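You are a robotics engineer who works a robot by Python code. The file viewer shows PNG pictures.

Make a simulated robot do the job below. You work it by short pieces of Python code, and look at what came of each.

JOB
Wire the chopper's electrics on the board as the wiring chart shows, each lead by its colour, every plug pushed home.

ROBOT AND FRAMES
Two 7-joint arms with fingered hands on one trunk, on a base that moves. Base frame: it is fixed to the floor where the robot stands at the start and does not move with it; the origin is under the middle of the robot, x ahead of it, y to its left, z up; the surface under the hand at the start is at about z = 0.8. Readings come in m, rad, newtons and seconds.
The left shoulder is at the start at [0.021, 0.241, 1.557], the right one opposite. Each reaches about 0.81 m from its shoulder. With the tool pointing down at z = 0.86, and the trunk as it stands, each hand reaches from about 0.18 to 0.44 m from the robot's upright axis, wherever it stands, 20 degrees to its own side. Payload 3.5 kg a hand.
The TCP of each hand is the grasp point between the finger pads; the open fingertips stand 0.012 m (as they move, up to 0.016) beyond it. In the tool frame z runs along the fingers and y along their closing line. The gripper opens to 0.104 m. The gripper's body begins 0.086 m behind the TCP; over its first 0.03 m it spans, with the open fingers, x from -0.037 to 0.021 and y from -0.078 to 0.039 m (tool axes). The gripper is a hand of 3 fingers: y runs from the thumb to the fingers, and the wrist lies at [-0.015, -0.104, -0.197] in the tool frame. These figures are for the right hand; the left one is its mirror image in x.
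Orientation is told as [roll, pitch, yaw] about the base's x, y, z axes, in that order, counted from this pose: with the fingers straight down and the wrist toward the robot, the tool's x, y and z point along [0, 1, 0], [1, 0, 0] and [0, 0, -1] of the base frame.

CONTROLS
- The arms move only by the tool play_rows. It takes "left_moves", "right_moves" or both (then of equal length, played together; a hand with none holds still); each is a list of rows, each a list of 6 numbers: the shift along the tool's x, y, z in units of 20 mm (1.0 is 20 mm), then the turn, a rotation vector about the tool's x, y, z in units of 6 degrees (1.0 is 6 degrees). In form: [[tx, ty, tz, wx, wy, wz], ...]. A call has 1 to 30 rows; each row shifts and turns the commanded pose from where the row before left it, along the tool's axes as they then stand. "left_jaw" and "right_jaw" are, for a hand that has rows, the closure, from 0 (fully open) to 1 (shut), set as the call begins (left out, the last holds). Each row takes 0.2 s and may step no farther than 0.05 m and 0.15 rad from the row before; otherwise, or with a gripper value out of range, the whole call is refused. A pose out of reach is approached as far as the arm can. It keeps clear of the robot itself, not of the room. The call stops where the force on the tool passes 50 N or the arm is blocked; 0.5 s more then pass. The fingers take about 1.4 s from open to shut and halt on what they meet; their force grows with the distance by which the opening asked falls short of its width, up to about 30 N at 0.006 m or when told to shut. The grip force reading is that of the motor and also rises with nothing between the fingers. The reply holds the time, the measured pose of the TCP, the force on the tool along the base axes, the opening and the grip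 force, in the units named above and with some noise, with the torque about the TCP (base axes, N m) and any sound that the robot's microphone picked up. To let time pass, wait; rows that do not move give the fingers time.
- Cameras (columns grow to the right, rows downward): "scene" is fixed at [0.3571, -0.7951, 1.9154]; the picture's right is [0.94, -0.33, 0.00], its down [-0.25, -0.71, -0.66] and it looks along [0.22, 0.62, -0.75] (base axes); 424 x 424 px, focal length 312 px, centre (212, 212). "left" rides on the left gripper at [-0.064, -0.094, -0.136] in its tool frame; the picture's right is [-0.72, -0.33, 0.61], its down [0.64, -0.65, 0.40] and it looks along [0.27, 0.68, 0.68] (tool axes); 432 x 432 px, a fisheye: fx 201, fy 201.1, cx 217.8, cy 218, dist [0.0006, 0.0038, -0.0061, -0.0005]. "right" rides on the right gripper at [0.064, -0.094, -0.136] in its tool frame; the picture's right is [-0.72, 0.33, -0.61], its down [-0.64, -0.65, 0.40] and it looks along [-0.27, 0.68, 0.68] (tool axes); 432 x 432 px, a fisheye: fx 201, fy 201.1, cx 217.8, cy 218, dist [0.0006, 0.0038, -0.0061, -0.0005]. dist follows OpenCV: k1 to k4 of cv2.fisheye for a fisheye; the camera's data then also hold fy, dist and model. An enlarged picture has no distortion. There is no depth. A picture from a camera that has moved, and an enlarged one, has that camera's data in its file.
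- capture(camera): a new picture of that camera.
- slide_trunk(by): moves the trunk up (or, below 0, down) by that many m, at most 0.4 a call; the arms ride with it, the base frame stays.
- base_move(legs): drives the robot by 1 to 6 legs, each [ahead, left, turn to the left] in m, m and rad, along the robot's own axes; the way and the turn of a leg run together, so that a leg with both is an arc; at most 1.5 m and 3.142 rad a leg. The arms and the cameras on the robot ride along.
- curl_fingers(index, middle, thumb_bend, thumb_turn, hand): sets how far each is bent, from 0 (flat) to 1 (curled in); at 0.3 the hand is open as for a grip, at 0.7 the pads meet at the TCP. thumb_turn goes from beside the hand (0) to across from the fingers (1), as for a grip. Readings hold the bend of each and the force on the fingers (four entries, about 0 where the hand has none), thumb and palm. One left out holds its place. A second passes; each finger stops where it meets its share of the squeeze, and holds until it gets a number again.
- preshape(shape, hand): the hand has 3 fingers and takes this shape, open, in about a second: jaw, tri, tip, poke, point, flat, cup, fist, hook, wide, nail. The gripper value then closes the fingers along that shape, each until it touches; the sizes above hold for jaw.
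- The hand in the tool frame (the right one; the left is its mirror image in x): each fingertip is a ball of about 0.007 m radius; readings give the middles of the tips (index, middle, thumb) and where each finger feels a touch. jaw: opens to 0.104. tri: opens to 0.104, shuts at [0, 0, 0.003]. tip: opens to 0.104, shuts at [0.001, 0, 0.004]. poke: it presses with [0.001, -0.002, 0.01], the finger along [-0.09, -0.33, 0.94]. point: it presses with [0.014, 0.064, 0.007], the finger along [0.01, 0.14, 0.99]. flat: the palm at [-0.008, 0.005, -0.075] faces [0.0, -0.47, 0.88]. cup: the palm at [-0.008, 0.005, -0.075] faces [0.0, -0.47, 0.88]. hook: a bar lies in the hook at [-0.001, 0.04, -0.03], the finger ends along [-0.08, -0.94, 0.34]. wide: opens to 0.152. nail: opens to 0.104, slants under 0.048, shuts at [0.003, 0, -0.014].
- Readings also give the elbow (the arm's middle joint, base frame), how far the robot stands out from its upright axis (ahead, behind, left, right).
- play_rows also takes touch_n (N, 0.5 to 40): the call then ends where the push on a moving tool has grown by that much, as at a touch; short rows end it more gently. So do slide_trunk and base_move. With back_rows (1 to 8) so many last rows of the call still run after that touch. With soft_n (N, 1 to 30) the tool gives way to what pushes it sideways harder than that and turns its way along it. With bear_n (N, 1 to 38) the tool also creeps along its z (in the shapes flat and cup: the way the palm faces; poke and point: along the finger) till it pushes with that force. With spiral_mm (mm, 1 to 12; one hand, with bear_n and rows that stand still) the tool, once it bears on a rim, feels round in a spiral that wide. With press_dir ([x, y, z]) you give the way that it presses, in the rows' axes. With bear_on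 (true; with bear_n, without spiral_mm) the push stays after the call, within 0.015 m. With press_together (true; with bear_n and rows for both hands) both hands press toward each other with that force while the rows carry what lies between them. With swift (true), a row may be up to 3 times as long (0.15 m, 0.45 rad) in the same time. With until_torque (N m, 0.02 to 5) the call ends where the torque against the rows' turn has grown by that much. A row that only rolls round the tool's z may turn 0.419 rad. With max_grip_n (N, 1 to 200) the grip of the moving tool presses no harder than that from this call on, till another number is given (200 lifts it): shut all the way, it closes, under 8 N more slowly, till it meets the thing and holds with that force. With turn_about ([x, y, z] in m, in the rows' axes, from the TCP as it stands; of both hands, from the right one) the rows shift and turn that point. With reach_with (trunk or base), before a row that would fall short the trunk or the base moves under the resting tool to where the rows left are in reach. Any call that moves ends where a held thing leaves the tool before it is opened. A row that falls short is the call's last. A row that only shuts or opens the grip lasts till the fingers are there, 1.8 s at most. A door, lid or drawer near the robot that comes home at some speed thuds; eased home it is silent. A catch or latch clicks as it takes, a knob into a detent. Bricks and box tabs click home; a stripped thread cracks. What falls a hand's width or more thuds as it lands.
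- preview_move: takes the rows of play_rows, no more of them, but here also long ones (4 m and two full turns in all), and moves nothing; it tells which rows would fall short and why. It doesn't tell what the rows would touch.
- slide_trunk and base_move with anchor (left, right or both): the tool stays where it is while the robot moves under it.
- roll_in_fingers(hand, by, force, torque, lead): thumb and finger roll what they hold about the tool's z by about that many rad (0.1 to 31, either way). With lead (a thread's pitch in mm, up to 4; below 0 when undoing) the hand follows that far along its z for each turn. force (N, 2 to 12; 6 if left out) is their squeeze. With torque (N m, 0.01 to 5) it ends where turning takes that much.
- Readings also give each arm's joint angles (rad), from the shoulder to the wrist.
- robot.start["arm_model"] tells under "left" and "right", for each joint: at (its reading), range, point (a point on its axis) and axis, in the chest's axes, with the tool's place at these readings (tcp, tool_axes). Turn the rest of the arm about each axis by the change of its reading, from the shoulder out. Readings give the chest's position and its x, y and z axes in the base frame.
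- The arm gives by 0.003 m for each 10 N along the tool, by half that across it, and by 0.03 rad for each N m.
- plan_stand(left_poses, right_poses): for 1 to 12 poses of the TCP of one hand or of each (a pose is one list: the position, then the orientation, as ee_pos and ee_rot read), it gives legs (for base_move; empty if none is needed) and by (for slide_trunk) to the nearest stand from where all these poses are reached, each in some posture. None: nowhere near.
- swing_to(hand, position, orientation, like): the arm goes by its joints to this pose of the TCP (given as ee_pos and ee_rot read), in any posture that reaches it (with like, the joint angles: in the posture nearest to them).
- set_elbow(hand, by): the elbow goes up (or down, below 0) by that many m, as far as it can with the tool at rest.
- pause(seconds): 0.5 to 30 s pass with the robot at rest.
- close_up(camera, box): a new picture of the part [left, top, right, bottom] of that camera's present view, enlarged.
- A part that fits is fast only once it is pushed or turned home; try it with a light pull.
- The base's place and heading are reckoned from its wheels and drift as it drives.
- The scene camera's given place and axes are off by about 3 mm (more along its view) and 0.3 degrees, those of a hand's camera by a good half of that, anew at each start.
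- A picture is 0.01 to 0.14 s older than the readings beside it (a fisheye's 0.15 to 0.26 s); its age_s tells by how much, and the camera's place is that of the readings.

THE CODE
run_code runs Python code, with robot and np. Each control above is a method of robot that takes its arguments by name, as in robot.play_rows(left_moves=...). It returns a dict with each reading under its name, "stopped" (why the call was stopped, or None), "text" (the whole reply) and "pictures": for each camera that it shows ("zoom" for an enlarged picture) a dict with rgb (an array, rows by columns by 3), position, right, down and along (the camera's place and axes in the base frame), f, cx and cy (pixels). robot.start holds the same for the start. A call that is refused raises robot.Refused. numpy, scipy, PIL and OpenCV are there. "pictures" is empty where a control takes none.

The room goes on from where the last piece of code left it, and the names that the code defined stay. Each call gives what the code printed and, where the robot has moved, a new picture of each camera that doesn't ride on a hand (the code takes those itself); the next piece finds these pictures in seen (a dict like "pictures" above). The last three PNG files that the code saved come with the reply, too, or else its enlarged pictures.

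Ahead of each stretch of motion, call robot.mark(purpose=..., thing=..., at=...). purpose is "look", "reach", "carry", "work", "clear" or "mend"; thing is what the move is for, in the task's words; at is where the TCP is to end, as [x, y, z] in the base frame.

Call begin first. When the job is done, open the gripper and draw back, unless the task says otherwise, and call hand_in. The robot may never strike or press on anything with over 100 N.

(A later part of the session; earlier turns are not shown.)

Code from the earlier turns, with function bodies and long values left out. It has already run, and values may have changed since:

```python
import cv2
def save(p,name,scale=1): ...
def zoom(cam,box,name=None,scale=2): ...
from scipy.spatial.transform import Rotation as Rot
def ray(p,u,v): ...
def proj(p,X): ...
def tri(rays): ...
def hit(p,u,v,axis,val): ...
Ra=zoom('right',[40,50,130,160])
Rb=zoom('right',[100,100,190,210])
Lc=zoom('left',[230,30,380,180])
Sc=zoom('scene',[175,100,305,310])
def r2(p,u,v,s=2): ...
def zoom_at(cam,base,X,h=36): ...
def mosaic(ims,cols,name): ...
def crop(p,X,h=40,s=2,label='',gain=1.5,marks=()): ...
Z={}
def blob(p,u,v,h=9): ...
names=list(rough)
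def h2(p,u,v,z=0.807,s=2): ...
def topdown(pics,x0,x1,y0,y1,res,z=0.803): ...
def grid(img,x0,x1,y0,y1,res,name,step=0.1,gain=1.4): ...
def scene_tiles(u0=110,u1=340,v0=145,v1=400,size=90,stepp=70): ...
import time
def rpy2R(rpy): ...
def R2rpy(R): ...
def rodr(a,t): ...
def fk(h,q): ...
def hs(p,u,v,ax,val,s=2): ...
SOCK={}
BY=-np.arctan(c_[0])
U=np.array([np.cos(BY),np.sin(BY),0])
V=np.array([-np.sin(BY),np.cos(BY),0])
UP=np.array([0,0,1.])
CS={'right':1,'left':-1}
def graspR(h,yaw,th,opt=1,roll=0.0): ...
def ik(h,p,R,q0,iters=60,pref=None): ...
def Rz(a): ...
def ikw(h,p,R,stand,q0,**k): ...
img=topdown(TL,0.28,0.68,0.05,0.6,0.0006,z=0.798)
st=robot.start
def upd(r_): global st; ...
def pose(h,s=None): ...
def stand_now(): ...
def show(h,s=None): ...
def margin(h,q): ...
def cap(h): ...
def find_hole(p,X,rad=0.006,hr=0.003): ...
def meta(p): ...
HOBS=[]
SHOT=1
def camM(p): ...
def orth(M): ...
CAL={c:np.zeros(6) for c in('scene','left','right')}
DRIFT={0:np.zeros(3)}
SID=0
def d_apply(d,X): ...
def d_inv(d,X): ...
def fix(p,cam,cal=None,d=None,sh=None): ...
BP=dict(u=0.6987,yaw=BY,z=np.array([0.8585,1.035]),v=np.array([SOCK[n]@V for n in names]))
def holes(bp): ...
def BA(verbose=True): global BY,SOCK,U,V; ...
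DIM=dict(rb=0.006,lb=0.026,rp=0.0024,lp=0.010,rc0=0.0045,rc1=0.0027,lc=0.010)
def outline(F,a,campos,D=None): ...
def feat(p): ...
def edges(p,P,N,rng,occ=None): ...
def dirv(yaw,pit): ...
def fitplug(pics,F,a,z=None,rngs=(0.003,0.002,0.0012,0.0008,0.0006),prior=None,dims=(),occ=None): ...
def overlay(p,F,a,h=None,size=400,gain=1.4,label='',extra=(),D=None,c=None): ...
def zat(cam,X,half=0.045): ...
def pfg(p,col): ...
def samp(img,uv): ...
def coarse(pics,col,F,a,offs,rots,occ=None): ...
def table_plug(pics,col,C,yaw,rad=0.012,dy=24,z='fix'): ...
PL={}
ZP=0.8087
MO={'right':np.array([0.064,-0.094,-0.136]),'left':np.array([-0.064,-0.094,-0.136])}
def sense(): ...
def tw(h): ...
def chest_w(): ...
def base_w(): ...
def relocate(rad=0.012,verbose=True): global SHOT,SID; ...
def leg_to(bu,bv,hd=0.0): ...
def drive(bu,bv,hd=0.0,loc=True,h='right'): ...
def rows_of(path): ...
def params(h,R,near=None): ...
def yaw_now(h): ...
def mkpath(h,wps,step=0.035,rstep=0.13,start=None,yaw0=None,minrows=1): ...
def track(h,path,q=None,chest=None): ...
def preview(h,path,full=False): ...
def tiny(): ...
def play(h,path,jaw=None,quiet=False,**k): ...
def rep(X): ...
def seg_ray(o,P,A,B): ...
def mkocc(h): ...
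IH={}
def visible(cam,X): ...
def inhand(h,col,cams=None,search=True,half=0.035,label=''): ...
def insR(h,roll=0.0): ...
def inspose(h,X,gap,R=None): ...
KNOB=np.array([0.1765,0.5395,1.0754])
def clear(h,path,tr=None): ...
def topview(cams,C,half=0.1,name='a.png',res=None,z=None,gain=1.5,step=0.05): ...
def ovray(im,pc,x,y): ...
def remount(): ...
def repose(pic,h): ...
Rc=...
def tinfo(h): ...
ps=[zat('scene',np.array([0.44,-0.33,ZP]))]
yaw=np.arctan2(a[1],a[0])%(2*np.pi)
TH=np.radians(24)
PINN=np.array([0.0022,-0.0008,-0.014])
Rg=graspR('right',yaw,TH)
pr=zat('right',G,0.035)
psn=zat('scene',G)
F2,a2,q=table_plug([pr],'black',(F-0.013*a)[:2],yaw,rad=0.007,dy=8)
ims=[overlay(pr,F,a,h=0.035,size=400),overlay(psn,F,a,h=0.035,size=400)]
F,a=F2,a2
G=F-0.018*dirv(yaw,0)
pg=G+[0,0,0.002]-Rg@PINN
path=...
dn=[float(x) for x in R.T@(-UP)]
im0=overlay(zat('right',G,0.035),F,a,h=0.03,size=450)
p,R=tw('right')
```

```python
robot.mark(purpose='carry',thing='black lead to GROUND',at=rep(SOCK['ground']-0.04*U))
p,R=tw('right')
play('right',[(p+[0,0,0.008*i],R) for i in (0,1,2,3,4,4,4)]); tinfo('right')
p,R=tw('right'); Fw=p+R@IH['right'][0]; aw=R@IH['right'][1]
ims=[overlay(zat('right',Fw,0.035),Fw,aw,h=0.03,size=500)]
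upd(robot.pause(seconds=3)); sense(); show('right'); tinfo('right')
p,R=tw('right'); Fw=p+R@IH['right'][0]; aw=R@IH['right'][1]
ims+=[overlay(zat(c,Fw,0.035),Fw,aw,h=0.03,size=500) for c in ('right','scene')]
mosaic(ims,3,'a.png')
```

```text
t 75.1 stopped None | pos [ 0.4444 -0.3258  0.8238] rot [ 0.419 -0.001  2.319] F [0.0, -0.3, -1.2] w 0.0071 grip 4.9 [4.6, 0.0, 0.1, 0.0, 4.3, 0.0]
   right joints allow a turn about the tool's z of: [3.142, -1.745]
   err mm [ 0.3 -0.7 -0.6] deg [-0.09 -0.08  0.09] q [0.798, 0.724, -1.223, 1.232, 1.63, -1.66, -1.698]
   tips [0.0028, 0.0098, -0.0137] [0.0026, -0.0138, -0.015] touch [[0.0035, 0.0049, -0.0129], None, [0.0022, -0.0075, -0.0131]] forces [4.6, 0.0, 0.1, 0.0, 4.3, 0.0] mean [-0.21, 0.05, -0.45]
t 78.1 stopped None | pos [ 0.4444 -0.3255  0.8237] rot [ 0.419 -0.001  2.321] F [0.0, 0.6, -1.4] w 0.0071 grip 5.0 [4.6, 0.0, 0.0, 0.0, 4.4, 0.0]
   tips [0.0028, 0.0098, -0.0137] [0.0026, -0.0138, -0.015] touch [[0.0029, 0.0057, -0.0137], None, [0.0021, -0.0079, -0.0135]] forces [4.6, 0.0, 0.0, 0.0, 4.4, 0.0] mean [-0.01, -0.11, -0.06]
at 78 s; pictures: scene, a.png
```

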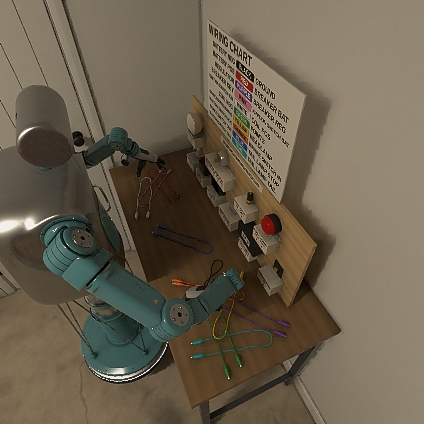

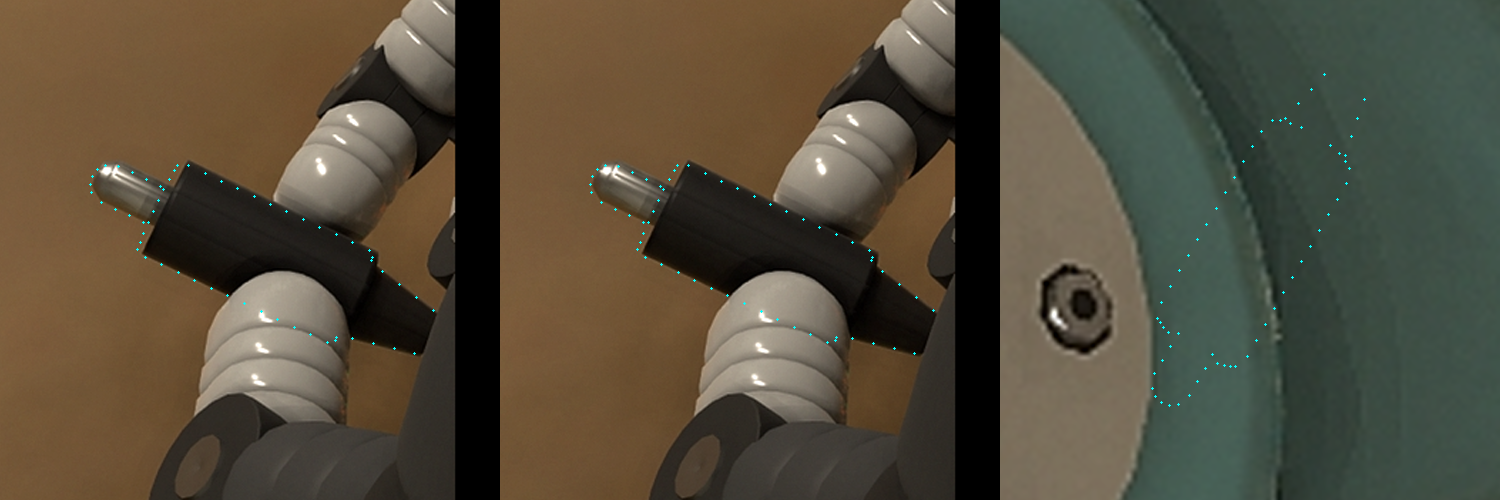

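```python
SPH=np.array([[0,0.035,-0.018,0.009],[0.008,0.045,-0.045,0.012],[0.012,0.03,-0.075,0.014],[-0.012,0.035,-0.031,0.009],[-0.012,0.02,-0.085,0.025],[0.002,-0.035,-0.03,0.011],[-0.008,-0.01,-0.1,0.031],[-0.012,-0.05,-0.125,0.04],[-0.015,-0.075,-0.155,0.045],[-0.015,-0.104,-0.197,0.06],[0.066,-0.099,-0.141,0.018]])
def hold(path,n=2): return path+[path[-1]]*n
IH['right']=(IH['right'][0]-0.001*IH['right'][1],IH['right'][1])
p,R=tw('right'); ROLL=np.radians(-10); pi,Ri=inspose('right',SOCK['ground'],0.022,insR('right',ROLL))
path=hold(mkpath('right',[(np.array([0.50,-0.325,0.875]),graspR('right',np.radians(135),TH),np.radians(135)),(pi-0.05*U+[0,0,0.012],graspR('right',np.radians(22),TH,roll=ROLL),np.radians(22)),(pi,Ri,BY)],step=0.025,rstep=0.14))
clear('right',path); preview('right',path)
play('right',path); tinfo('right')
def gapinfo(F,a,X):
    tip=F+DIM['lp']*a; e=tip-X; print('tip-hole uvz',np.round([e@U*1e3,e@V*1e3,e[2]*1e3],1),'axis yaw,pitch',np.round(np.degrees([a@V,a[2]]),1)); return tip
if not st['stopped']:
    F,a,ap=inhand('right','black',search=False); tip=gapinfo(F,a,SOCK['ground'])
    mosaic([overlay(q_,F,a,h=0.04,size=500,label=c,c=tip,extra=[SOCK['ground']]) for c,q_ in ap],3,'a.png')
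pz=zoom('scene',[150,200,320,370],'b.png')
```

```text
clear {'table': 0.029, 'board': 0.025, 'wall': 0.776, 'knob': 0.716} ik err 0.0000 margin 0.39 end q [ 0.4  -0.   -0.19  1.25 -0.83 -1.37  1.94]
preview 31 rows: every row is in reach
right fingertips at the last pose, as now bent (base frame): [[0.68, -0.338, 0.862], [0.65, -0.322, 0.894], [0.677, -0.316, 0.86]]
t 84.9 stopped None | pos [ 0.6822 -0.3289  0.8482] rot [ 0.422 -0.176 -1.492] F [-0.4, -0.3, 0.5] w 0.0053 grip 4.8 [4.2, 0.0, 0.0, 0.0, 4.5, 0.0]
   right joints allow a turn about the tool's z of: [1.745, -6.283]
   err mm [-0.3  3.2 -0.8] deg [-0.02  0.03  0.05] q [0.443, 0.124, -0.387, 1.25, -0.663, -1.477, 2.044]
   tips [0.004, 0.0091, -0.0134] [0.0021, -0.0133, -0.0155] touch [[0.0013, 0.0043, -0.0097], None, [0.0021, -0.0077, -0.0096]] forces [4.2, 0.0, 0.0, 0.0, 4.5, 0.0] mean [-0.4, 0.3, -0.61]
inhand ['right', 'scene'] [0.2, 0.25] tip(tool)mm [30.  -3.3 -6.6] own-only [29.4 -3.9 -7.6] tilt 18.3 side 8.8 front 18.6
tip-hole uvz [-20.5   3.9   1.1] axis yaw,pitch [-7.7  7.4]
at 85 s; pictures: scene, a.png, b.png
```

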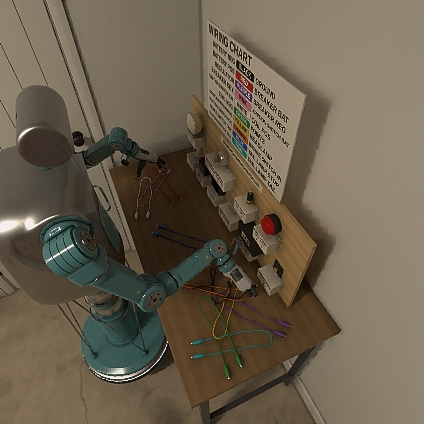

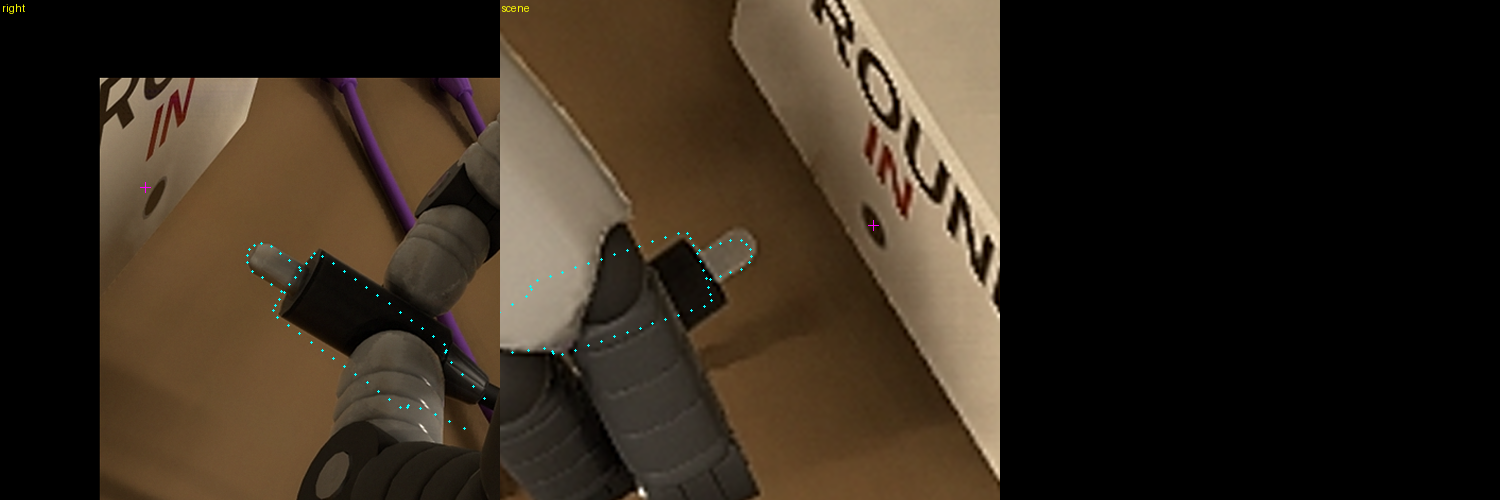

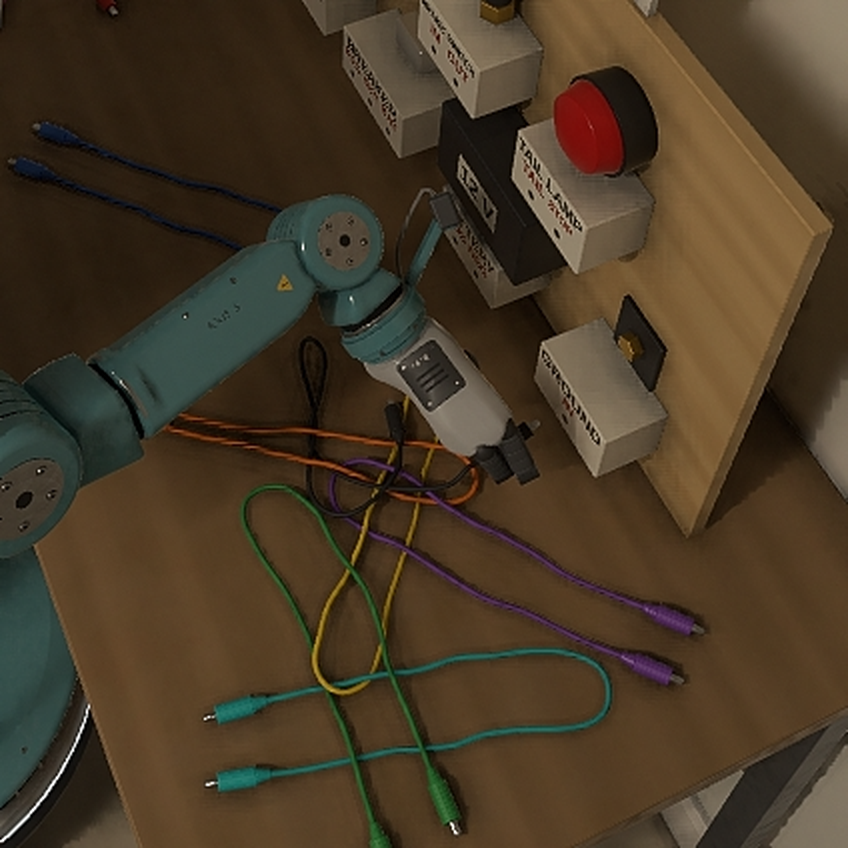

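```python
def mgrid(*ax): return np.stack(np.meshgrid(*ax,indexing='ij'),-1).reshape(-1,len(ax))
def inhand(h,col,cams=None,search=True,half=0.04,init=None):
    p,R=tw(h); Ft,at=IH[h]; F=p+R@Ft; a=R@at; occ=mkocc(h)
    ft=np.array(st[h+'_fingertips']); tc=st.get(h+'_touch'); other='left' if h=='right' else 'right'
    mid=(ft[0]+ft[2])/2
    if tc and tc[0] is not None and tc[2] is not None: mid=(np.array(tc[0])+np.array(tc[2]))/2
    mid=p+R@mid
    def prior(F,a):
        e=(mid-F); e=e-(e@a)*a
        return np.r_[(e@R[:,1])/0.0008,(e@np.cross(a,R[:,1]))/0.002,(a@R[:,1])/0.15]
    own=zat(h,F-0.005*a,half)
    if init is not None: F,a=init
    elif search:
        s=(mid-F)@a; best=(-9,)
        for dp in np.radians(np.arange(-20,21,5)):
            for dy in np.radians(np.arange(-15,16,3)):
                a2=rodr(np.cross(a,R[:,1]),dy)@rodr(R[:,1],dp)@a; F2=mid-s*a2; up=np.cross(a2,R[:,1])
                offs=mgrid(np.arange(-0.005,0.0051,0.001),np.arange(-0.002,0.0021,0.001))@np.array([a2,up])
                F3,a3,sc=coarse([own],col,F2,a2,offs,[a2],occ); sc-=0.03*(dp/0.35)**2
                if sc>best[0]: best=(sc,F3,a3)
        F,a=best[1:]
    if init is None: F,a,inl,D=fitplug([own],F,a,rngs=(0.0015,0.001,0.0007,0.0005),prior=prior,occ=occ)
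    pics=[own]; used=[h]; allp=[(h,own)]; F1,a1=F,a
    for c in (cams if cams is not None else ('scene',other)):
        if not visible(c,F): continue
        pc=zat(c,F-0.005*a,half); allp.append((c,pc))
        P=F-np.array([0.001,0.002,0.003,0.005])[:,None]*a
        if samp(pfg(pc,col),proj(pc,P)).mean()>0.5: pics.append(pc); used.append(c)
    if len(pics)>1 or init is not None: F,a,inl,D=fitplug(pics,F,a,rngs=(0.0012,0.001,0.0007,0.0005),prior=prior,occ=occ)
    IH[h]=(R.T@(F-p),R.T@a); tip=F+DIM['lp']*a
    print('inhand',used,inl,'tip(tool)mm',np.round(R.T@(tip-p)*1e3,1),'own-only',np.round(R.T@(F1+DIM['lp']*a1-p)*1e3,1),'tilt %.1f side %.1f'%(np.degrees(np.arctan2(IH[h][1][2],abs(IH[h][1][0]))),np.degrees(np.arcsin(IH[h][1][1]))),'front %.1f'%((F-mid)@a*1e3))
    return F,a,allp
IH['right']=(np.array([0.0206,-0.0029,-0.0047]),np.array([0.9116,0,0.4111]))
F,a,ap=inhand('right','black'); tip=gapinfo(F,a,SOCK['ground'])
for c,q_ in ap:
    f=find_hole(q_,SOCK['ground'],rad=0.005); print(c,f and (f[2],np.round((f[3]-SOCK['ground'])@np.array([V,UP]).T*1e3,1)))
mosaic([overlay(q_,F,a,h=0.033,size=700,label=c,c=tip-0.006*a,extra=[SOCK['ground']],gain=2) for c,q_ in ap],2,'a.png')
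```

```text
inhand ['right', 'scene'] [0.31, 0.1] tip(tool)mm [27.8 -0.5 -3. ] own-only [27.4 -0.7 -1.5] tilt 18.5 side 3.9 front 17.8
tip-hole uvz [-21.1   0.4  -2.6] axis yaw,pitch [-2.8  6.3]
right (0.8345844149589539, array([-2.7, -4.5]))
scene (0.894136369228363, array([-0. ,  0.2]))
at 85 s; pictures: a.png
```

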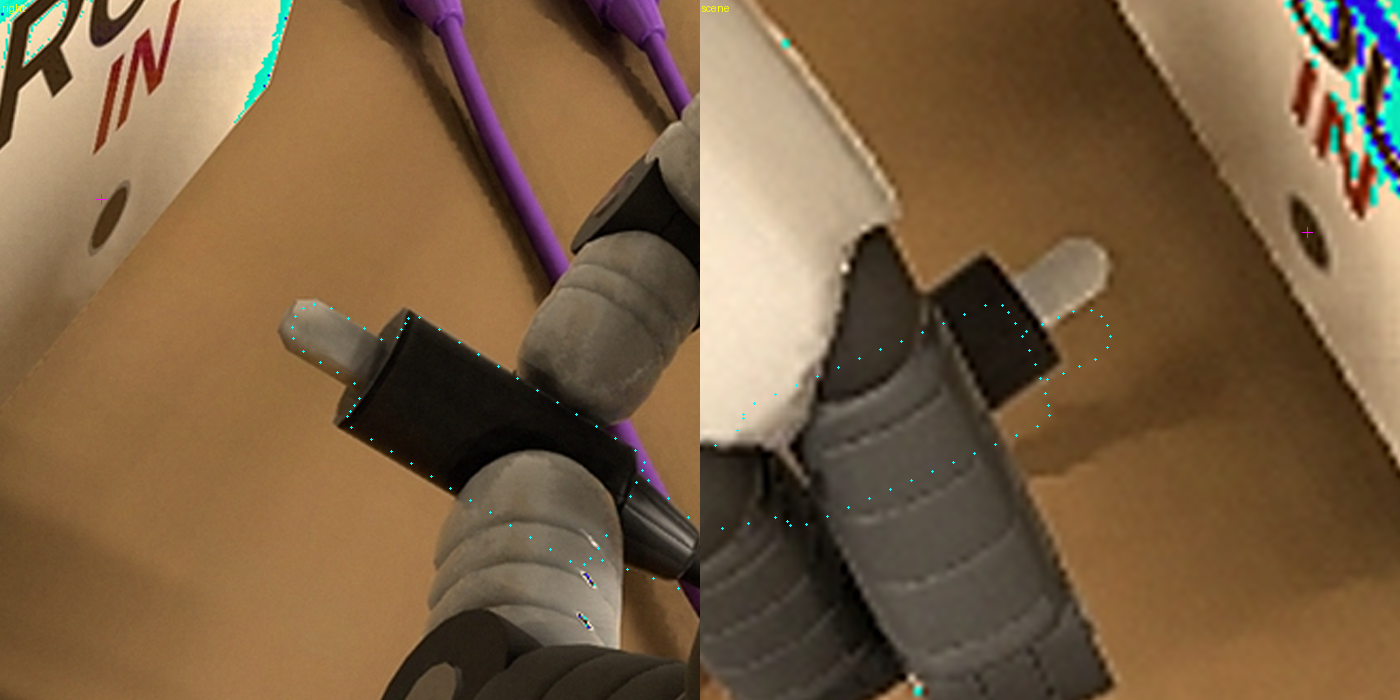

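```python
def overlay_(p,F,a,**k):
    k['gain']=float(k.get('gain',1.4)); return overlay(p,F,a,**k)
ims=[overlay_(q_,F,a,h=0.033,size=700,c=tip-0.006*a) for c,q_ in ap]; own,sc_=ap[0][1],ap[1][1]
o,d=ovray(ims[0],own,109,217); X=SOCK['ground']; sh=(X-o)-((X-o)@d)*d; print('camera shift',sh*1e3)
own2=dict(own); own2['position']=own['position']+sh
for pc in (own,own2):
    T_,e=tri([ovray(ims[0],pc,284,319),ovray(ims[1],sc_,404,254)]); F_,e2=tri([ovray(ims[0],pc,372,364),ovray(ims[1],sc_,322,307)])
    print(np.round((T_-X)@np.array([U,V,UP]).T*1e3,1),np.round((F_-X)@np.array([U,V,UP]).T*1e3,1),e,e2)
a_=(T_-F_)/np.linalg.norm(T_-F_)
F,a,inl,D=fitplug([own2,sc_],F_,a_,rngs=(0.0015,0.001,0.0007,0.0005),occ=mkocc('right')); print(inl); tip=gapinfo(F,a,X)
p,R=tw('right'); p=p+sh; print('tool',R.T@(F-p)*1e3,R.T@a,'at pinch',R.T@(F-0.018*a-p)*1e3)
mosaic([overlay_(q_,F,a,h=0.033,size=700,c=tip-0.006*a,extra=[X],gain=1.7) for q_ in (own2,sc_)],2,'a.png')
```

```text
camera shift [ 1.3283 -0.4728  1.0479]
[-20.2   5.3   1.7] [-29.3   4.3   0.2] [0.0009096157622497489, 0.0009096157622498051] [0.000709881384672357, 0.0007098813846725035]
[-19.7   4.9   2.6] [-28.7   3.9   1.1] [0.00011149055217075575, 0.00011149055217079606] [8.823004014909196e-05, 8.82300401492642e-05]
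[0.49, 0.51]
tip-hole uvz [-19.9   4.8   3.2] axis yaw,pitch [ 5.3 14.7]
tool [21.0873 -4.0662 -9.5077] [ 0.9876 -0.0468  0.1496] at pinch [  3.3099  -3.2243 -12.2011]
at 85 s; pictures: a.png
```

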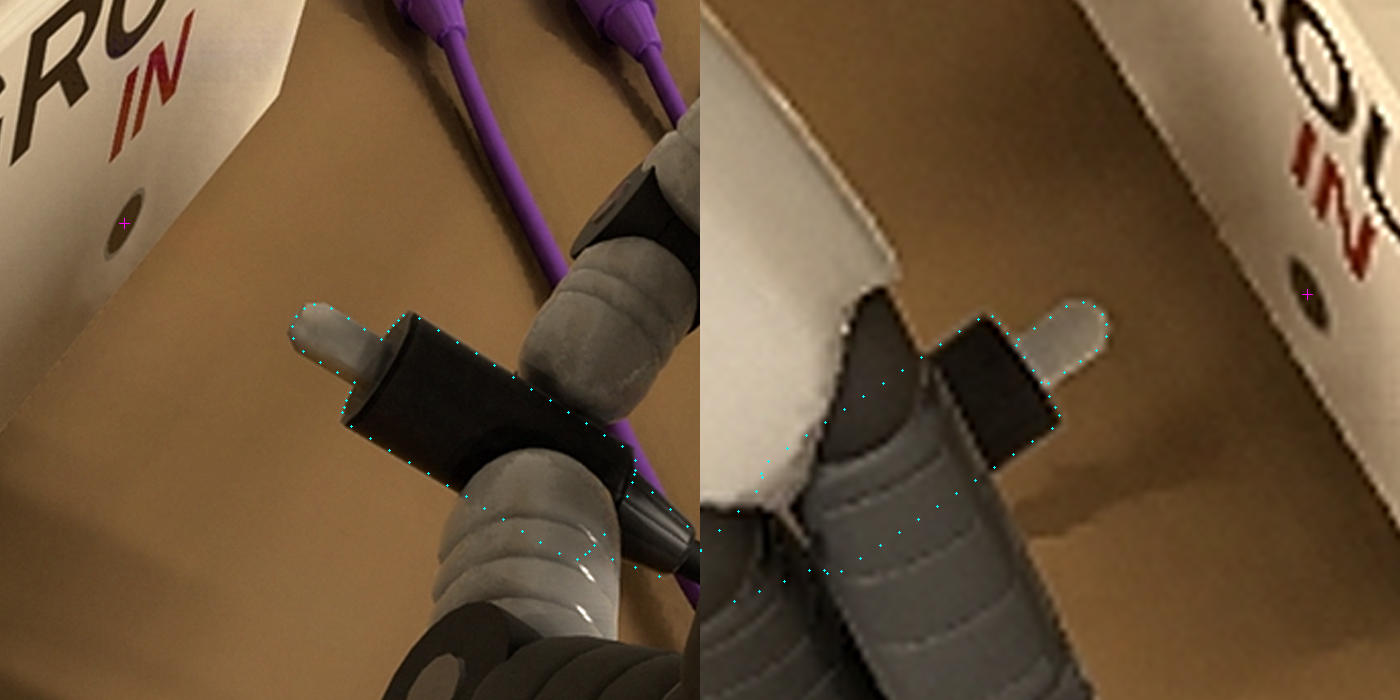

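```python
def onface(p,u,v,du=0.0,s=2):
    o,d=r2(p,u,v,s); X=o+d*(BP['u']+du-o@U)/(d@U); return np.round([X@U,X@V,X[2]],4)
uvz=lambda X: np.round([X@U,X@V,X[2]],4)
Rc_=fix(Rc,'right',d=np.zeros(3)); Lc_=fix(Lc,'left',d=np.zeros(3)); Sg=fix(zoom('scene',[240,210,320,310]),'scene'); Sc_=fix(Sc,'scene')
for nm,rr in dict(bat_top_right=[r2(Rc_,522,566),r2(Sg,212,292),r2(Lc_,331,541)],bat_bot_right=[r2(Rc_,403,637),r2(Sg,196,399)],bat_top_left=[r2(Rc_,259,362),r2(Sg,75,88)],
      brake_bot_right=[r2(Rc_,421,404),r2(Sg,128,116)],ground_top_left_back=[r2(Rc_,514,624),r2(Sg,348,456)],ground_bot_left=[r2(Rc_,413,749),r2(Sg,231,560)]).items():
    X,e=tri(rr); print(nm,uvz(X),np.round(np.array(e)*1e3,1))
print('tail box',onface(Sg,302,379),onface(Sg,191,216),onface(Sg,318,294))
cp=tw('right')[0]+tw('right')[1]@MO['right']; ims=[]
for cm in ('scene','left'):
    if visible(cm,cp): ims.append(overlay_(zat(cm,cp,0.06),None,None,c=cp,h=0.05,size=500,extra=[cp]))
# rectified front view from the stored start pictures
def faceview(pics,v0,v1,z0,z1,res):
    vs=np.arange(v1,v0,-res); zs=np.arange(z1,z0,-res); ZZ,VV=np.meshgrid(zs,vs,indexing='ij')
    P=(BP['u']*U+VV[...,None]*V+ZZ[...,None]*UP).reshape(-1,3); out=np.zeros((len(P),3)); best=np.zeros(len(P))
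    for p in pics:
        uv=proj(p,P); W=p['rgb'].shape[0]; m=np.minimum(uv,W-1-uv).min(1)
        im=cv2.remap(p['rgb'],uv[:,0].reshape(ZZ.shape).astype(np.float32),uv[:,1].reshape(ZZ.shape).astype(np.float32),cv2.INTER_CUBIC).reshape(-1,3)
        k=m>best; out[k]=im[k]; best[k]=m[k]
    return out.reshape(*ZZ.shape,3)
img=faceview([fix(x,'right',d=np.zeros(3)) for x in (Ra,Rb,Rc)],-0.45,0.45,0.80,1.22,0.00065); grid(img,0.80,1.22,-0.45,0.45,0.00065,'b.png',step=0.05,gain=1.7)
mosaic(ims,2,'a.png')
```

```text
Traceback (most recent call last):
  File "code44", line 5, in <module>
    Rc_=fix(Rc,'right',d=np.zeros(3)); Lc_=fix(Lc,'left',d=np.zeros(3)); Sg=fix(zoom('scene',[240,210,320,310]),'scene'); Sc_=fix(Sc,'scene')
  File "code18", line 15, in fix
    M=orth(camM(p)); pos=np.array(p['position'],float)+M@c[:3]; M=M@Rot.from_rotvec(c[3:]).as_matrix()
           ~~~~^^^
  File "code18", line 3, in camM
    def camM(p): return np.stack([p['right'],p['down'],p['along']],1).astype(float)
                                  ~^^^^^^^^^
IndexError: only integers, slices (`:`), ellipsis (`...`), numpy.newaxis (`None`) and integer or boolean arrays are valid indices
at 85 s; pictures: none, as the robot has not moved
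```

```python
Rc3=dict(meta(Rb)); Rc3.update(f=824.6,cx=251.0,cy=251.8)
Rc_=fix(Rc3,'right',d=np.zeros(3)); Lc_=fix(Lc,'left',d=np.zeros(3)); Sg=fix(zoom('scene',[240,210,320,310]),'scene')
for nm,rr in dict(bat_top_right=[r2(Rc_,522,566),r2(Sg,212,292),r2(Lc_,331,541)],bat_bot_right=[r2(Rc_,403,637),r2(Sg,196,399)],bat_top_left=[r2(Rc_,259,362),r2(Sg,75,88)],
      brake_bot_right=[r2(Rc_,421,404),r2(Sg,128,116)],ground_top_left_back=[r2(Rc_,514,624),r2(Sg,348,456)],ground_bot_left=[r2(Rc_,413,749),r2(Sg,231,560)]).items():
    X,e=tri(rr); print(nm,uvz(X),np.round(np.array(e)*1e3,1))
print('tail box',onface(Sg,302,379),onface(Sg,191,216),onface(Sg,318,294))
cp=tw('right')[0]+tw('right')[1]@MO['right']; ims=[]
for cm in ('scene','left'):
    if visible(cm,cp): ims.append(overlay_(zat(cm,cp,0.06),None,None,c=cp,h=0.05,size=500,extra=[cp]))
def faceview(pics,v0,v1,z0,z1,res):
    vs=np.arange(v1,v0,-res); zs=np.arange(z1,z0,-res); ZZ,VV=np.meshgrid(zs,vs,indexing='ij')
    P=(BP['u']*U+VV[...,None]*V+ZZ[...,None]*UP).reshape(-1,3); out=np.zeros((len(P),3)); best=np.zeros(len(P))
    for p in pics:
        uv=proj(p,P); W=p['rgb'].shape[0]; m=np.minimum(uv,W-1-uv).min(1)
        im=cv2.remap(p['rgb'],uv[:,0].reshape(ZZ.shape).astype(np.float32),uv[:,1].reshape(ZZ.shape).astype(np.float32),cv2.INTER_CUBIC).reshape(-1,3)
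        k=m>best; out[k]=im[k]; best[k]=m[k]
    return out.reshape(*ZZ.shape,3)
img=faceview([fix(x,'right',d=np.zeros(3)) for x in [Ra,Rb]+[Z['right',n] for n in names]],-0.45,0.45,0.80,1.22,0.00065); grid(img,0.80,1.22,-0.45,0.45,0.00065,'b.png',step=0.05,gain=1.7)
mosaic(ims,2,'a.png')
```

```text
bat_top_right [ 0.7016 -0.2811  0.9864] [2.1 2.2 3.3]
bat_bot_right [ 0.7025 -0.2824  0.908 ] [0. 0.]
bat_top_left [ 0.7016 -0.155   0.9879] [0.1 0.1]
brake_bot_right [ 0.6996 -0.2044  1.0244] [0.1 0.1]
ground_top_left_back [ 0.752  -0.3332  0.901 ] [0.5 0.5]
ground_bot_left [ 0.6994 -0.3333  0.8494] [1. 1.]
tail box [ 0.6976 -0.355   1.0276] [ 0.6976 -0.2641  1.0255] [ 0.6976 -0.3533  1.084 ]
at 85 s; pictures: b.png, a.png
```

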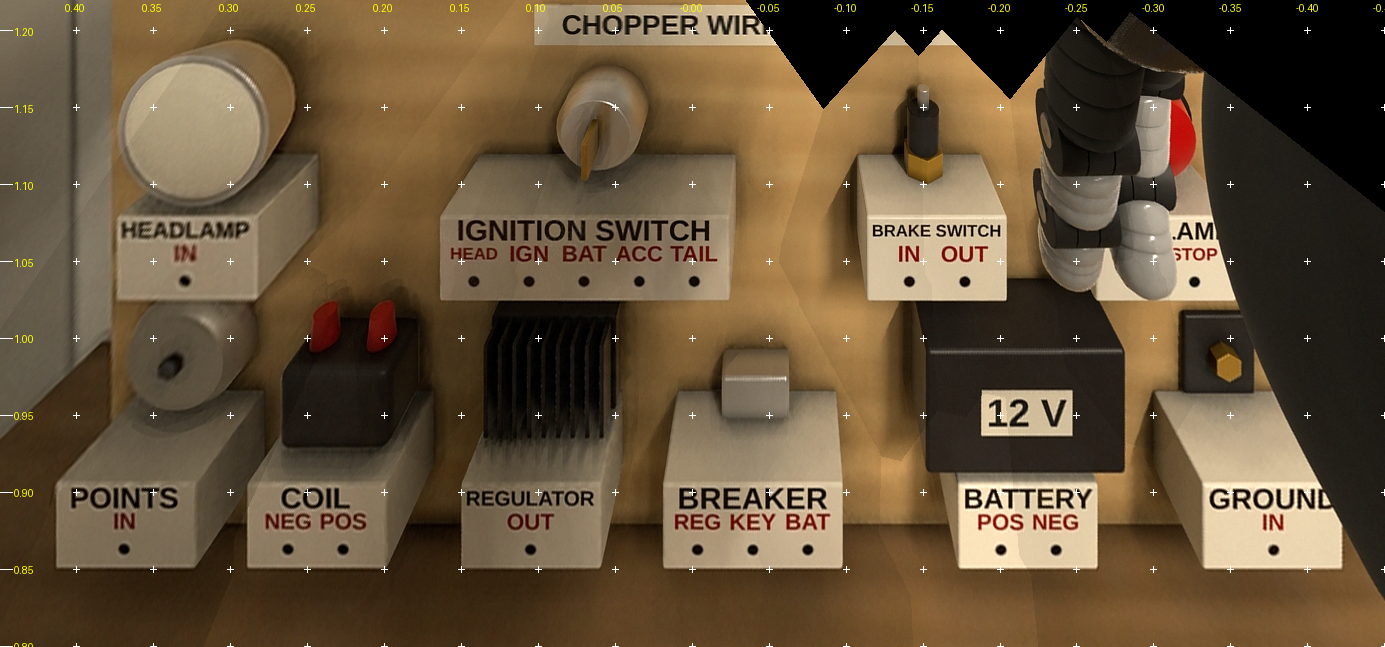

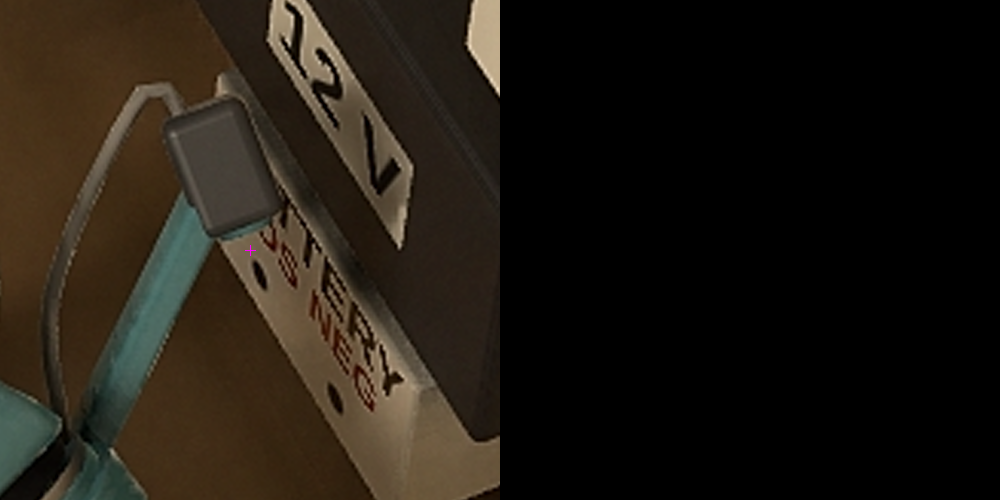

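```python
SPH[-1]=[0.069,-0.106,-0.148,0.015]
def mkocc(h,sh=np.zeros(3)):
    p,R=tw(h); p=p+sh; ft=np.array(st[h+'_fingertips']); c=np.array([CS[h],1,1]); A=lambda *x: np.array(x)*c*1e-3
    i0=ft[0]+A(0,2.5,0); i1=ft[0]+A(-3,21,2); t0=ft[2]+A(0,-2,-1); t1=ft[2]+A(0,-19,-11)
    caps=[(i0,i1,0.0076),(i1,A(1,46,-35),0.009),(A(1,46,-35),A(8,28,-75),0.011),(A(-11,5,-36),A(-11,32,-35),0.009),(A(-11,32,-35),A(-18,22,-78),0.011),
          (t0,t1,0.0088),(t1,A(2,-38,-58),0.0115),(A(2,-38,-58),A(0,-35,-95),0.016),(A(8,22,-85),A(0,-30,-120),0.017),(A(-20,18,-88),A(-20,-30,-120),0.018),(A(-12,-50,-125),A(-15,-104,-197),0.04)]
    caps=[(p+R@a_,p+R@b_,r_) for a_,b_,r_ in caps]
    def occ(pic,P):
        m=np.zeros(len(P),bool)
        for a_,b_,r_ in caps: m|=seg_ray(pic['position'],P,a_,b_)<r_
        return m
    return occ
def tie(pic,X,rad=0.008,thr=0.7):
    f=find_hole(pic,X,rad=rad)
    if f is None or f[2]<thr: return pic,None
    o,d=ray(pic,f[0],f[1]); sh=(X-o)-((X-o)@d)*d; q=dict(pic); q['position']=pic['position']+sh; return q,sh
def escore(pic,F,a,col,occ):
    P,N,T=outline(F,a,pic['position']); k=~occ(pic,P); P,N,T=P[k],N[k],T[k]
    if len(P)<6: return 0.0
    f=feat(pic); A=proj(pic,P-0.0005*N).astype(np.float32); B=proj(pic,P+0.0005*N).astype(np.float32)
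    g=np.linalg.norm(cv2.remap(f,A[None,:,0],A[None,:,1],cv2.INTER_LINEAR)-cv2.remap(f,B[None,:,0],B[None,:,1],cv2.INTER_LINEAR),axis=2)[0]
    im=pfg(pic,col); body=(T!=1)&(T!=3)
    reg=samp(im,proj(pic,P-0.001*N))-0.7*samp(im,proj(pic,P+0.001*N))
    return float((np.minimum(g,1.2)/1.2).sum()+(reg*body).sum())
LASTSH={}
def measure(h,col,X=None,search=True,cams=None,half=0.036,tiehole=True):
    p,R=tw(h); other='left' if h=='right' else 'right'; Ft,at=IH[h]; F=p+R@Ft; a=R@at; cen=F-0.003*a
    own=zat(h,cen,half); sh=None
    if X is not None and tiehole: own,sh=tie(own,X)
    if sh is None:
        sh=LASTSH.get(h,np.zeros(3)) if X is not None else np.zeros(3); own['position']=own['position']+sh
        if X is not None: print('  (no hole tie)')
    LASTSH[h]=sh; p=p+sh; F=F+sh; occ=mkocc(h,sh)
    ft=np.array(st[h+'_fingertips']); mid=p+R@((ft[0]+ft[2])/2+[0,0,0.001])
    def prior(F,a):
        e=(mid-F); e=e-(e@a)*a
        return np.r_[(e@R[:,1])/0.0015,(e@np.cross(a,R[:,1]))/0.003,(a@R[:,1])/0.12]
    if search:
        s=(mid-F)@a; cands=[]
        for dp in np.radians([-24,-12,0,12]):
            best=(-9,)
            for dy in np.radians(np.arange(-15,16,3)):
                a2=rodr(np.cross(a,R[:,1]),dy)@rodr(R[:,1],-dp*CS[h])@a; F2=mid-s*a2; up=np.cross(a2,R[:,1])
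                offs=mgrid(np.arange(-0.006,0.0061,0.001),np.arange(-0.004,0.0041,0.001))@np.array([a2,up])
                F3,a3,sc=coarse([own],col,F2,a2,offs,[a2],occ)
                if sc>best[0]: best=(sc,F3,a3)
            F3,a3,inl,D=fitplug([own],best[1],best[2],rngs=(0.0015,0.001,0.0006),prior=prior,occ=occ)
            cands.append((escore(own,F3,a3,col,occ)-0.5*(prior(F3,a3)**2).sum(),F3,a3))
        F,a=max(cands,key=lambda c:c[0])[1:]
    else: F,a,inl,D=fitplug([own],F,a,rngs=(0.0015,0.001,0.0006),prior=prior,occ=occ)
    F1,a1=F,a; allp=[(h,own)]; pics=[own]; used=[h]; o=own['position']; sec=[]
    for c in (cams if cams is not None else ('scene',other)):
        if not visible(c,F): continue
        pc=zat(c,cen,half)
        if X is not None and tiehole: pc,_=tie(pc,X,rad=0.005,thr=0.8)
        allp.append((c,pc)); sec.append((c,pc))
    if sec:
        B=F-0.026*a; wf=(F-o)/np.linalg.norm(F-o); wb=(B-o)/np.linalg.norm(B-o); T=[]
        for df in np.arange(-0.007,0.0071,0.0007):
            for db in np.arange(-0.006,0.0061,0.002):
                F2=F+df*wf; a2=F2-(B+db*wb); a2/=np.linalg.norm(a2)
                T.append(([escore(pc,F2,a2,col,occ) for c,pc in sec],F2,a2,0.5*(prior(F2,a2)**2).sum()))
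        Sx=np.array([t[0] for t in T]); good=(Sx.max(0)>18)&(Sx.max(0)>1.5*np.median(Sx,0))
        if good.any():
            j=(Sx[:,good].sum(1)-np.array([t[3] for t in T])).argmax(); F,a=T[j][1:3]
            for g,(c,pc) in zip(good,sec):
                if g: pics.append(pc); used.append(c)
    F,a,inl,D=fitplug(pics,F,a,rngs=(0.001,0.0007,0.0005,0.0005),prior=prior,occ=occ)
    p0=tw(h)[0]; IH[h]=(R.T@(F-p),R.T@a); tip=F+DIM['lp']*a
    print('  plug',used,[round(escore(q_,F,a,col,occ)) for q_ in pics],'shift',np.round(sh*1e3,1),'tip(tool)',np.round(R.T@(tip-p)*1e3,1),'own-only',np.round(R.T@(F1+DIM['lp']*a1-p)*1e3,1),'tilt %.1f side %.1f'%(np.degrees(np.arctan2(IH[h][1][2],abs(IH[h][1][0]))),np.degrees(np.arcsin(IH[h][1][1]))),'front %.1f'%((F-mid)@a*1e3))
    if X is not None: gapinfo(F,a,X)
    mosaic([overlay_(q_,F,a,h=0.03,size=420,label=c,c=F-0.002*a,extra=[X] if X is not None else [],gain=1.6) for c,q_ in allp],len(allp),'a.png')
    return F,a
IH['right']=(np.array([0.0196,-0.0029,-0.0087]),np.array([0.9116,0,0.4111]))
t0=time.time(); F,a=measure('right','black',SOCK['ground']); print(time.time()-t0)
```

```text
plug ['right', 'scene'] [54, 28] shift [ 1.4 -0.5  1.1] tip(tool) [29.9 -4.8 -8.2] own-only [29.8 -3.5 -6.6] tilt 7.9 side -4.6 front 18.4
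tip-hole uvz [-20.    5.1   3.2] axis yaw,pitch [ 7.3 15. ]
3.2803220748901367
at 85 s; pictures: a.png
```

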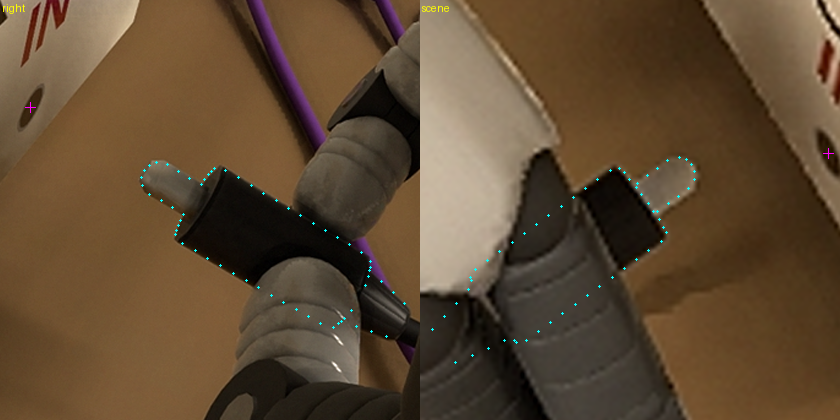

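```python
BOX=[(0,0.283,0.375,1.025,1.08),(0,-0.026,0.165,1.025,1.08),(0,-0.205,-0.113,1.025,1.08),(0,-0.355,-0.263,1.025,1.08),
     (0,0.323,0.415,0.849,0.906),(0,0.198,0.291,0.849,0.906),(0,0.059,0.151,0.849,0.906),(0,-0.098,0.02,0.849,0.906),(0,-0.265,-0.172,0.849,0.906),(0,-0.424,-0.332,0.849,0.906),
     (0.004,-0.282,-0.154,0.906,0.988),(0.008,0.205,0.283,0.906,0.975),(0.02,0.215,0.275,0.97,0.995),(0.012,0.06,0.15,0.906,0.985),(0.025,-0.065,-0.015,0.906,0.95),(0.015,0.335,0.405,0.906,0.975),
     (0.0,0.283,0.378,1.08,1.178),(0.018,0.04,0.102,1.08,1.145),(-0.005,0.066,0.076,1.095,1.128),(0.012,-0.175,-0.143,1.08,1.15),(0.005,-0.348,-0.27,1.08,1.158),(0.052,-0.49,0.47,0.8,1.9),(0.17,-2,2,0,2)]
def boxdist(X):
    u,v,z=X@U-BP['u'],X@V,X[2]; B=np.array(BOX)
    d=np.stack([B[:,0]-u,np.maximum(B[:,1]-v,v-B[:,2]),np.maximum(B[:,3]-z,z-B[:,4])],1)
    return (np.linalg.norm(np.maximum(d,0),axis=1)+np.minimum(d.max(1),0)).min()
def clear(h,path,tr=None,verbose=True):
    tr=tr or track(h,path); m=dict(table=9,board=9,cam=9,wall=9,knob=9)
    for (p,R),(q,e,P) in zip(path,tr):
        S=[(p+R@(s[:3]*[CS[h],1,1]),s[3]) for s in SPH]+[(P[3]+(P[5]-P[3])*t,0.055) for t in (0.25,0.5,0.75)]+[(P[3],0.07),((P[1]+P[3])/2,0.065)]
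        for i,(X,r_) in enumerate(S):
            if X@U>0.30-r_ and X@V>-0.62-r_: m['table']=min(m['table'],X[2]-r_-0.802)
            k='cam' if i==len(SPH)-1 else 'board'; m[k]=min(m[k],boxdist(X)-r_)
            m['wall']=min(m['wall'],0.585-X@V-r_); m['knob']=min(m['knob'],np.linalg.norm(X-KNOB)-r_-0.035)
    m['ik']=max(t[1] for t in tr); m['margin']=min(margin(h,t[0]).min() for t in tr[1:])
    if verbose: print('clear',{k:round(float(v),3) for k,v in m.items()},'end q',tr[-1][0].round(2))
    return m
def aimR(h,th,roll):
    R=graspR(h,BY,th,roll=roll); a=R@IH[h][1]; return Rz(-np.arctan2(a@V,a@U))@R
def seatpose(h,X,R):
    """tool pose with the plug home, pivoted about the pinch"""
    Ft,at=IH[h]; ft=np.array(st[h+'_fingertips']); s=(Ft-(ft[0]+ft[2])/2)@at
    return X-s*U-R@(Ft-s*at),R
def aimpose(h,X,gap,R):
    Ft,at=IH[h]; a=R@at
    return X-gap*a-R@(Ft+DIM['lp']*at)-LASTSH.get(h,0),R
X=SOCK['ground']
for th in (24,21,18,15):
    for ro in (-4,0,4):
        R=aimR('right',np.radians(th),np.radians(ro)); p,_=seatpose('right',X,R); c=p+R@SPH[-1,:3]; print(th,ro,round(boxdist(c)-0.015,4),uvz(c),round(np.degrees((R@IH['right'][1])[2]),1))
Ri=aimR('right',np.radians(20),np.radians(-2)); pi,_=aimpose('right',X,0.004,Ri)
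path=hold(mkpath('right',[(pi,Ri,BY)],step=0.008,rstep=0.06),3); clear('right',path)
play('right',path); tinfo('right'); F,a=measure('right','black',X,search=False)
```

```text
24 -4 0.0033 [ 0.6959 -0.2653  1.0054] 15.5
24 0 -0.0021 [ 0.6928 -0.2752  1.013 ] 15.8
24 4 -0.0059 [ 0.6901 -0.2857  1.0198] 16.1
21 -4 0.0019 [ 0.7032 -0.266   1.0049] 12.6
21 0 -0.0025 [ 0.7006 -0.2758  1.0125] 13.0
21 4 -0.0093 [ 0.6982 -0.2863  1.0193] 13.2
18 -4 0.001 [ 0.7105 -0.2667  1.004 ] 9.7
18 0 -0.0016 [ 0.7084 -0.2765  1.0116] 10.0
18 4 -0.0084 [ 0.7064 -0.2868  1.0184] 10.3
15 -4 -0.0003 [ 0.7178 -0.2673  1.0027] 6.7
15 0 -0.0003 [ 0.7161 -0.2771  1.0103] 7.1
15 4 -0.0071 [ 0.7144 -0.2873  1.0171] 7.4
clear {'table': 0.049, 'board': 0.025, 'cam': 0.002, 'wall': 0.773, 'knob': 0.721, 'ik': 0.0, 'margin': 0.393} end q [ 0.54 -0.01 -0.14  1.11 -0.69 -1.44  1.94]
t 86.7 stopped None | pos [ 0.695  -0.3317  0.8445] rot [ 0.353 -0.039 -1.575] F [-0.1, -0.1, 0.1] w 0.0049 grip 4.8 [4.3, 0.0, 0.0, 0.1, 4.1, 0.1]
   right joints allow a turn about the tool's z of: [1.047, -3.84]
   err mm [-0.7 -2.1  0.8] deg [-0.32 -0.12  0.26] q [0.55, 0.086, -0.288, 1.129, -0.55, -1.497, 2.005]
   tips [0.004, 0.0091, -0.0134] [0.0042, -0.013, -0.0135] touch [[0.0025, 0.0042, -0.0091], None, [0.002, -0.0075, -0.0094]] forces [4.3, 0.0, 0.0, 0.1, 4.1, 0.1] mean [-0.26, -0.08, -0.07]
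  (no hole tie)
  plug ['right', 'scene'] [53, 22] shift [ 1.4 -0.5  1.1] tip(tool) [29.3 -2.1 -4.2] own-only [30.5 -3.9 -6.8] tilt 15.6 side 1.6 front 17.5
tip-hole uvz [-4.2 -4.7 -3.8] axis yaw,pitch [-6.2  4.6]
at 87 s; pictures: scene, a.png
```

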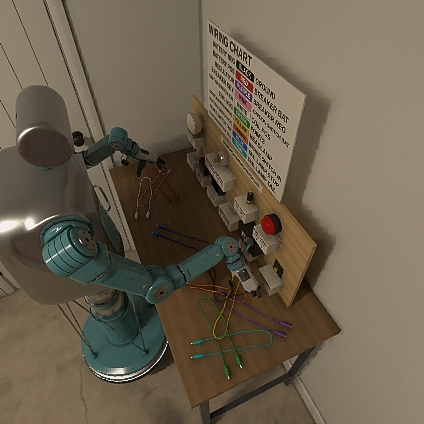

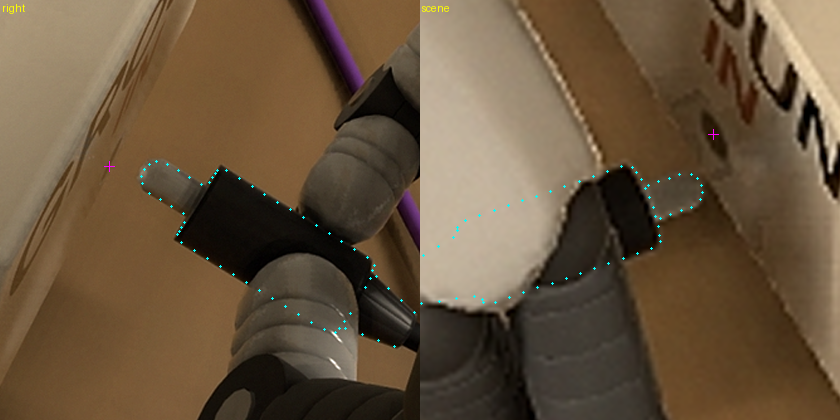

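```python
def unfix(q,cam,d=None):
    c=CAL[cam]; M=camM(q); pos=np.array(q['position'],float)
    if cam!='scene':
        d=DRIFT[SID] if d is None else d; pos=d_inv(d,pos); M=Rz(d[2]).T@M
    M=M@Rot.from_rotvec(c[3:]).as_matrix().T; pos=pos-M@c[:3]
    m={k:v for k,v in q.items() if k!='rgb' and not k.startswith('_')}; m.update(position=pos,right=M[:,0],down=M[:,1],along=M[:,2]); return m
SHOT+=1; f=find_hole(own,SOCK['ground'],rad=0.008); print(f); HOBS.append(('right',1,SHOT,'ground',unfix(own,'right'),f[0],f[1]))
SHOT+=1; POBS=[]; LM={}; ims=[]
guess=dict(pu1=('purple',[0.744,-0.468],-35),pu2=('purple',[0.718,-0.497],-42),gr1=('green',[0.494,-0.55],-92),gr2=('green',[0.543,-0.53],-88),te1=('teal',[0.429,-0.425],180),te2=('teal',[0.416,-0.47],172),
  rd1=('red',[0.56,0.276],-73),rd2=('red',[0.517,0.265],-73),pk1=('pink',[0.56,0.472],48),pk2=('pink',[0.525,0.495],45),wh1=('white',[0.39,0.208],-110),wh2=('white',[0.337,0.218],-103),bl1=('blue',[0.43,0.113],135),bl2=('blue',[0.402,0.087],137),
  ye1=('yellow',[0.68,-0.238],52),ye2=('yellow',[0.649,-0.215],57),or1=('orange',[0.425,-0.168],150))
for nm,(col,C,yw) in guess.items():
    for cam in ('scene','right','left'):
        Xc=np.r_[C,ZP] if nm not in LM else LM[nm]
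        if not visible(cam,Xc): continue
        pc=zat(cam,Xc); w=Xc-pc['position']
        if abs(w[2])/np.linalg.norm(w)<0.35: continue
        F_,a_,q=table_plug([pc],col,Xc[:2],np.radians(yw),rad=0.010 if nm not in LM else 0.007,dy=12 if nm not in LM else 4)
        ok=q[0]>0.55 and q[1][0]>0.62
        if ok:
            c=F_-0.013*a_; POBS.append((cam,SID,SHOT,nm,unfix(pc,cam),*proj(pc,c)))
            if nm in LM: print(nm,cam,np.round((c-LM[nm])*1e3,1),q)
            else: LM[nm]=c; PL[nm]=(F_,a_); yw=np.degrees(np.arctan2(a_[1],a_[0]))
            if cam!='scene': ims.append(overlay_(pc,F_,a_,size=200,label=nm+cam))
print(list(LM)); mosaic(ims,6,'a.png')
```

```text
(np.float64(87.66638156777933), np.float64(117.37006066394778), 0.8798320293426514, array([ 0.725 , -0.3256,  0.8571]))
pu2 right [-0.9  0.2  0. ] (0.98, [0.9])
rd1 left [-2.3  0.1  0.1] (0.87, [0.92])
rd2 left [-2.3 -0.7  0.8] (0.85, [0.87])
bl1 left [-1.2 -0.   0.1] (0.89, [0.77])
bl2 left [-0.9  0.3  0.1] (0.9, [0.82])
['pu1', 'pu2', 'gr1', 'gr2', 'te1', 'te2', 'rd1', 'rd2', 'pk1', 'wh1', 'wh2', 'bl1', 'bl2', 'ye1', 'ye2']
at 87 s; pictures: a.png
```

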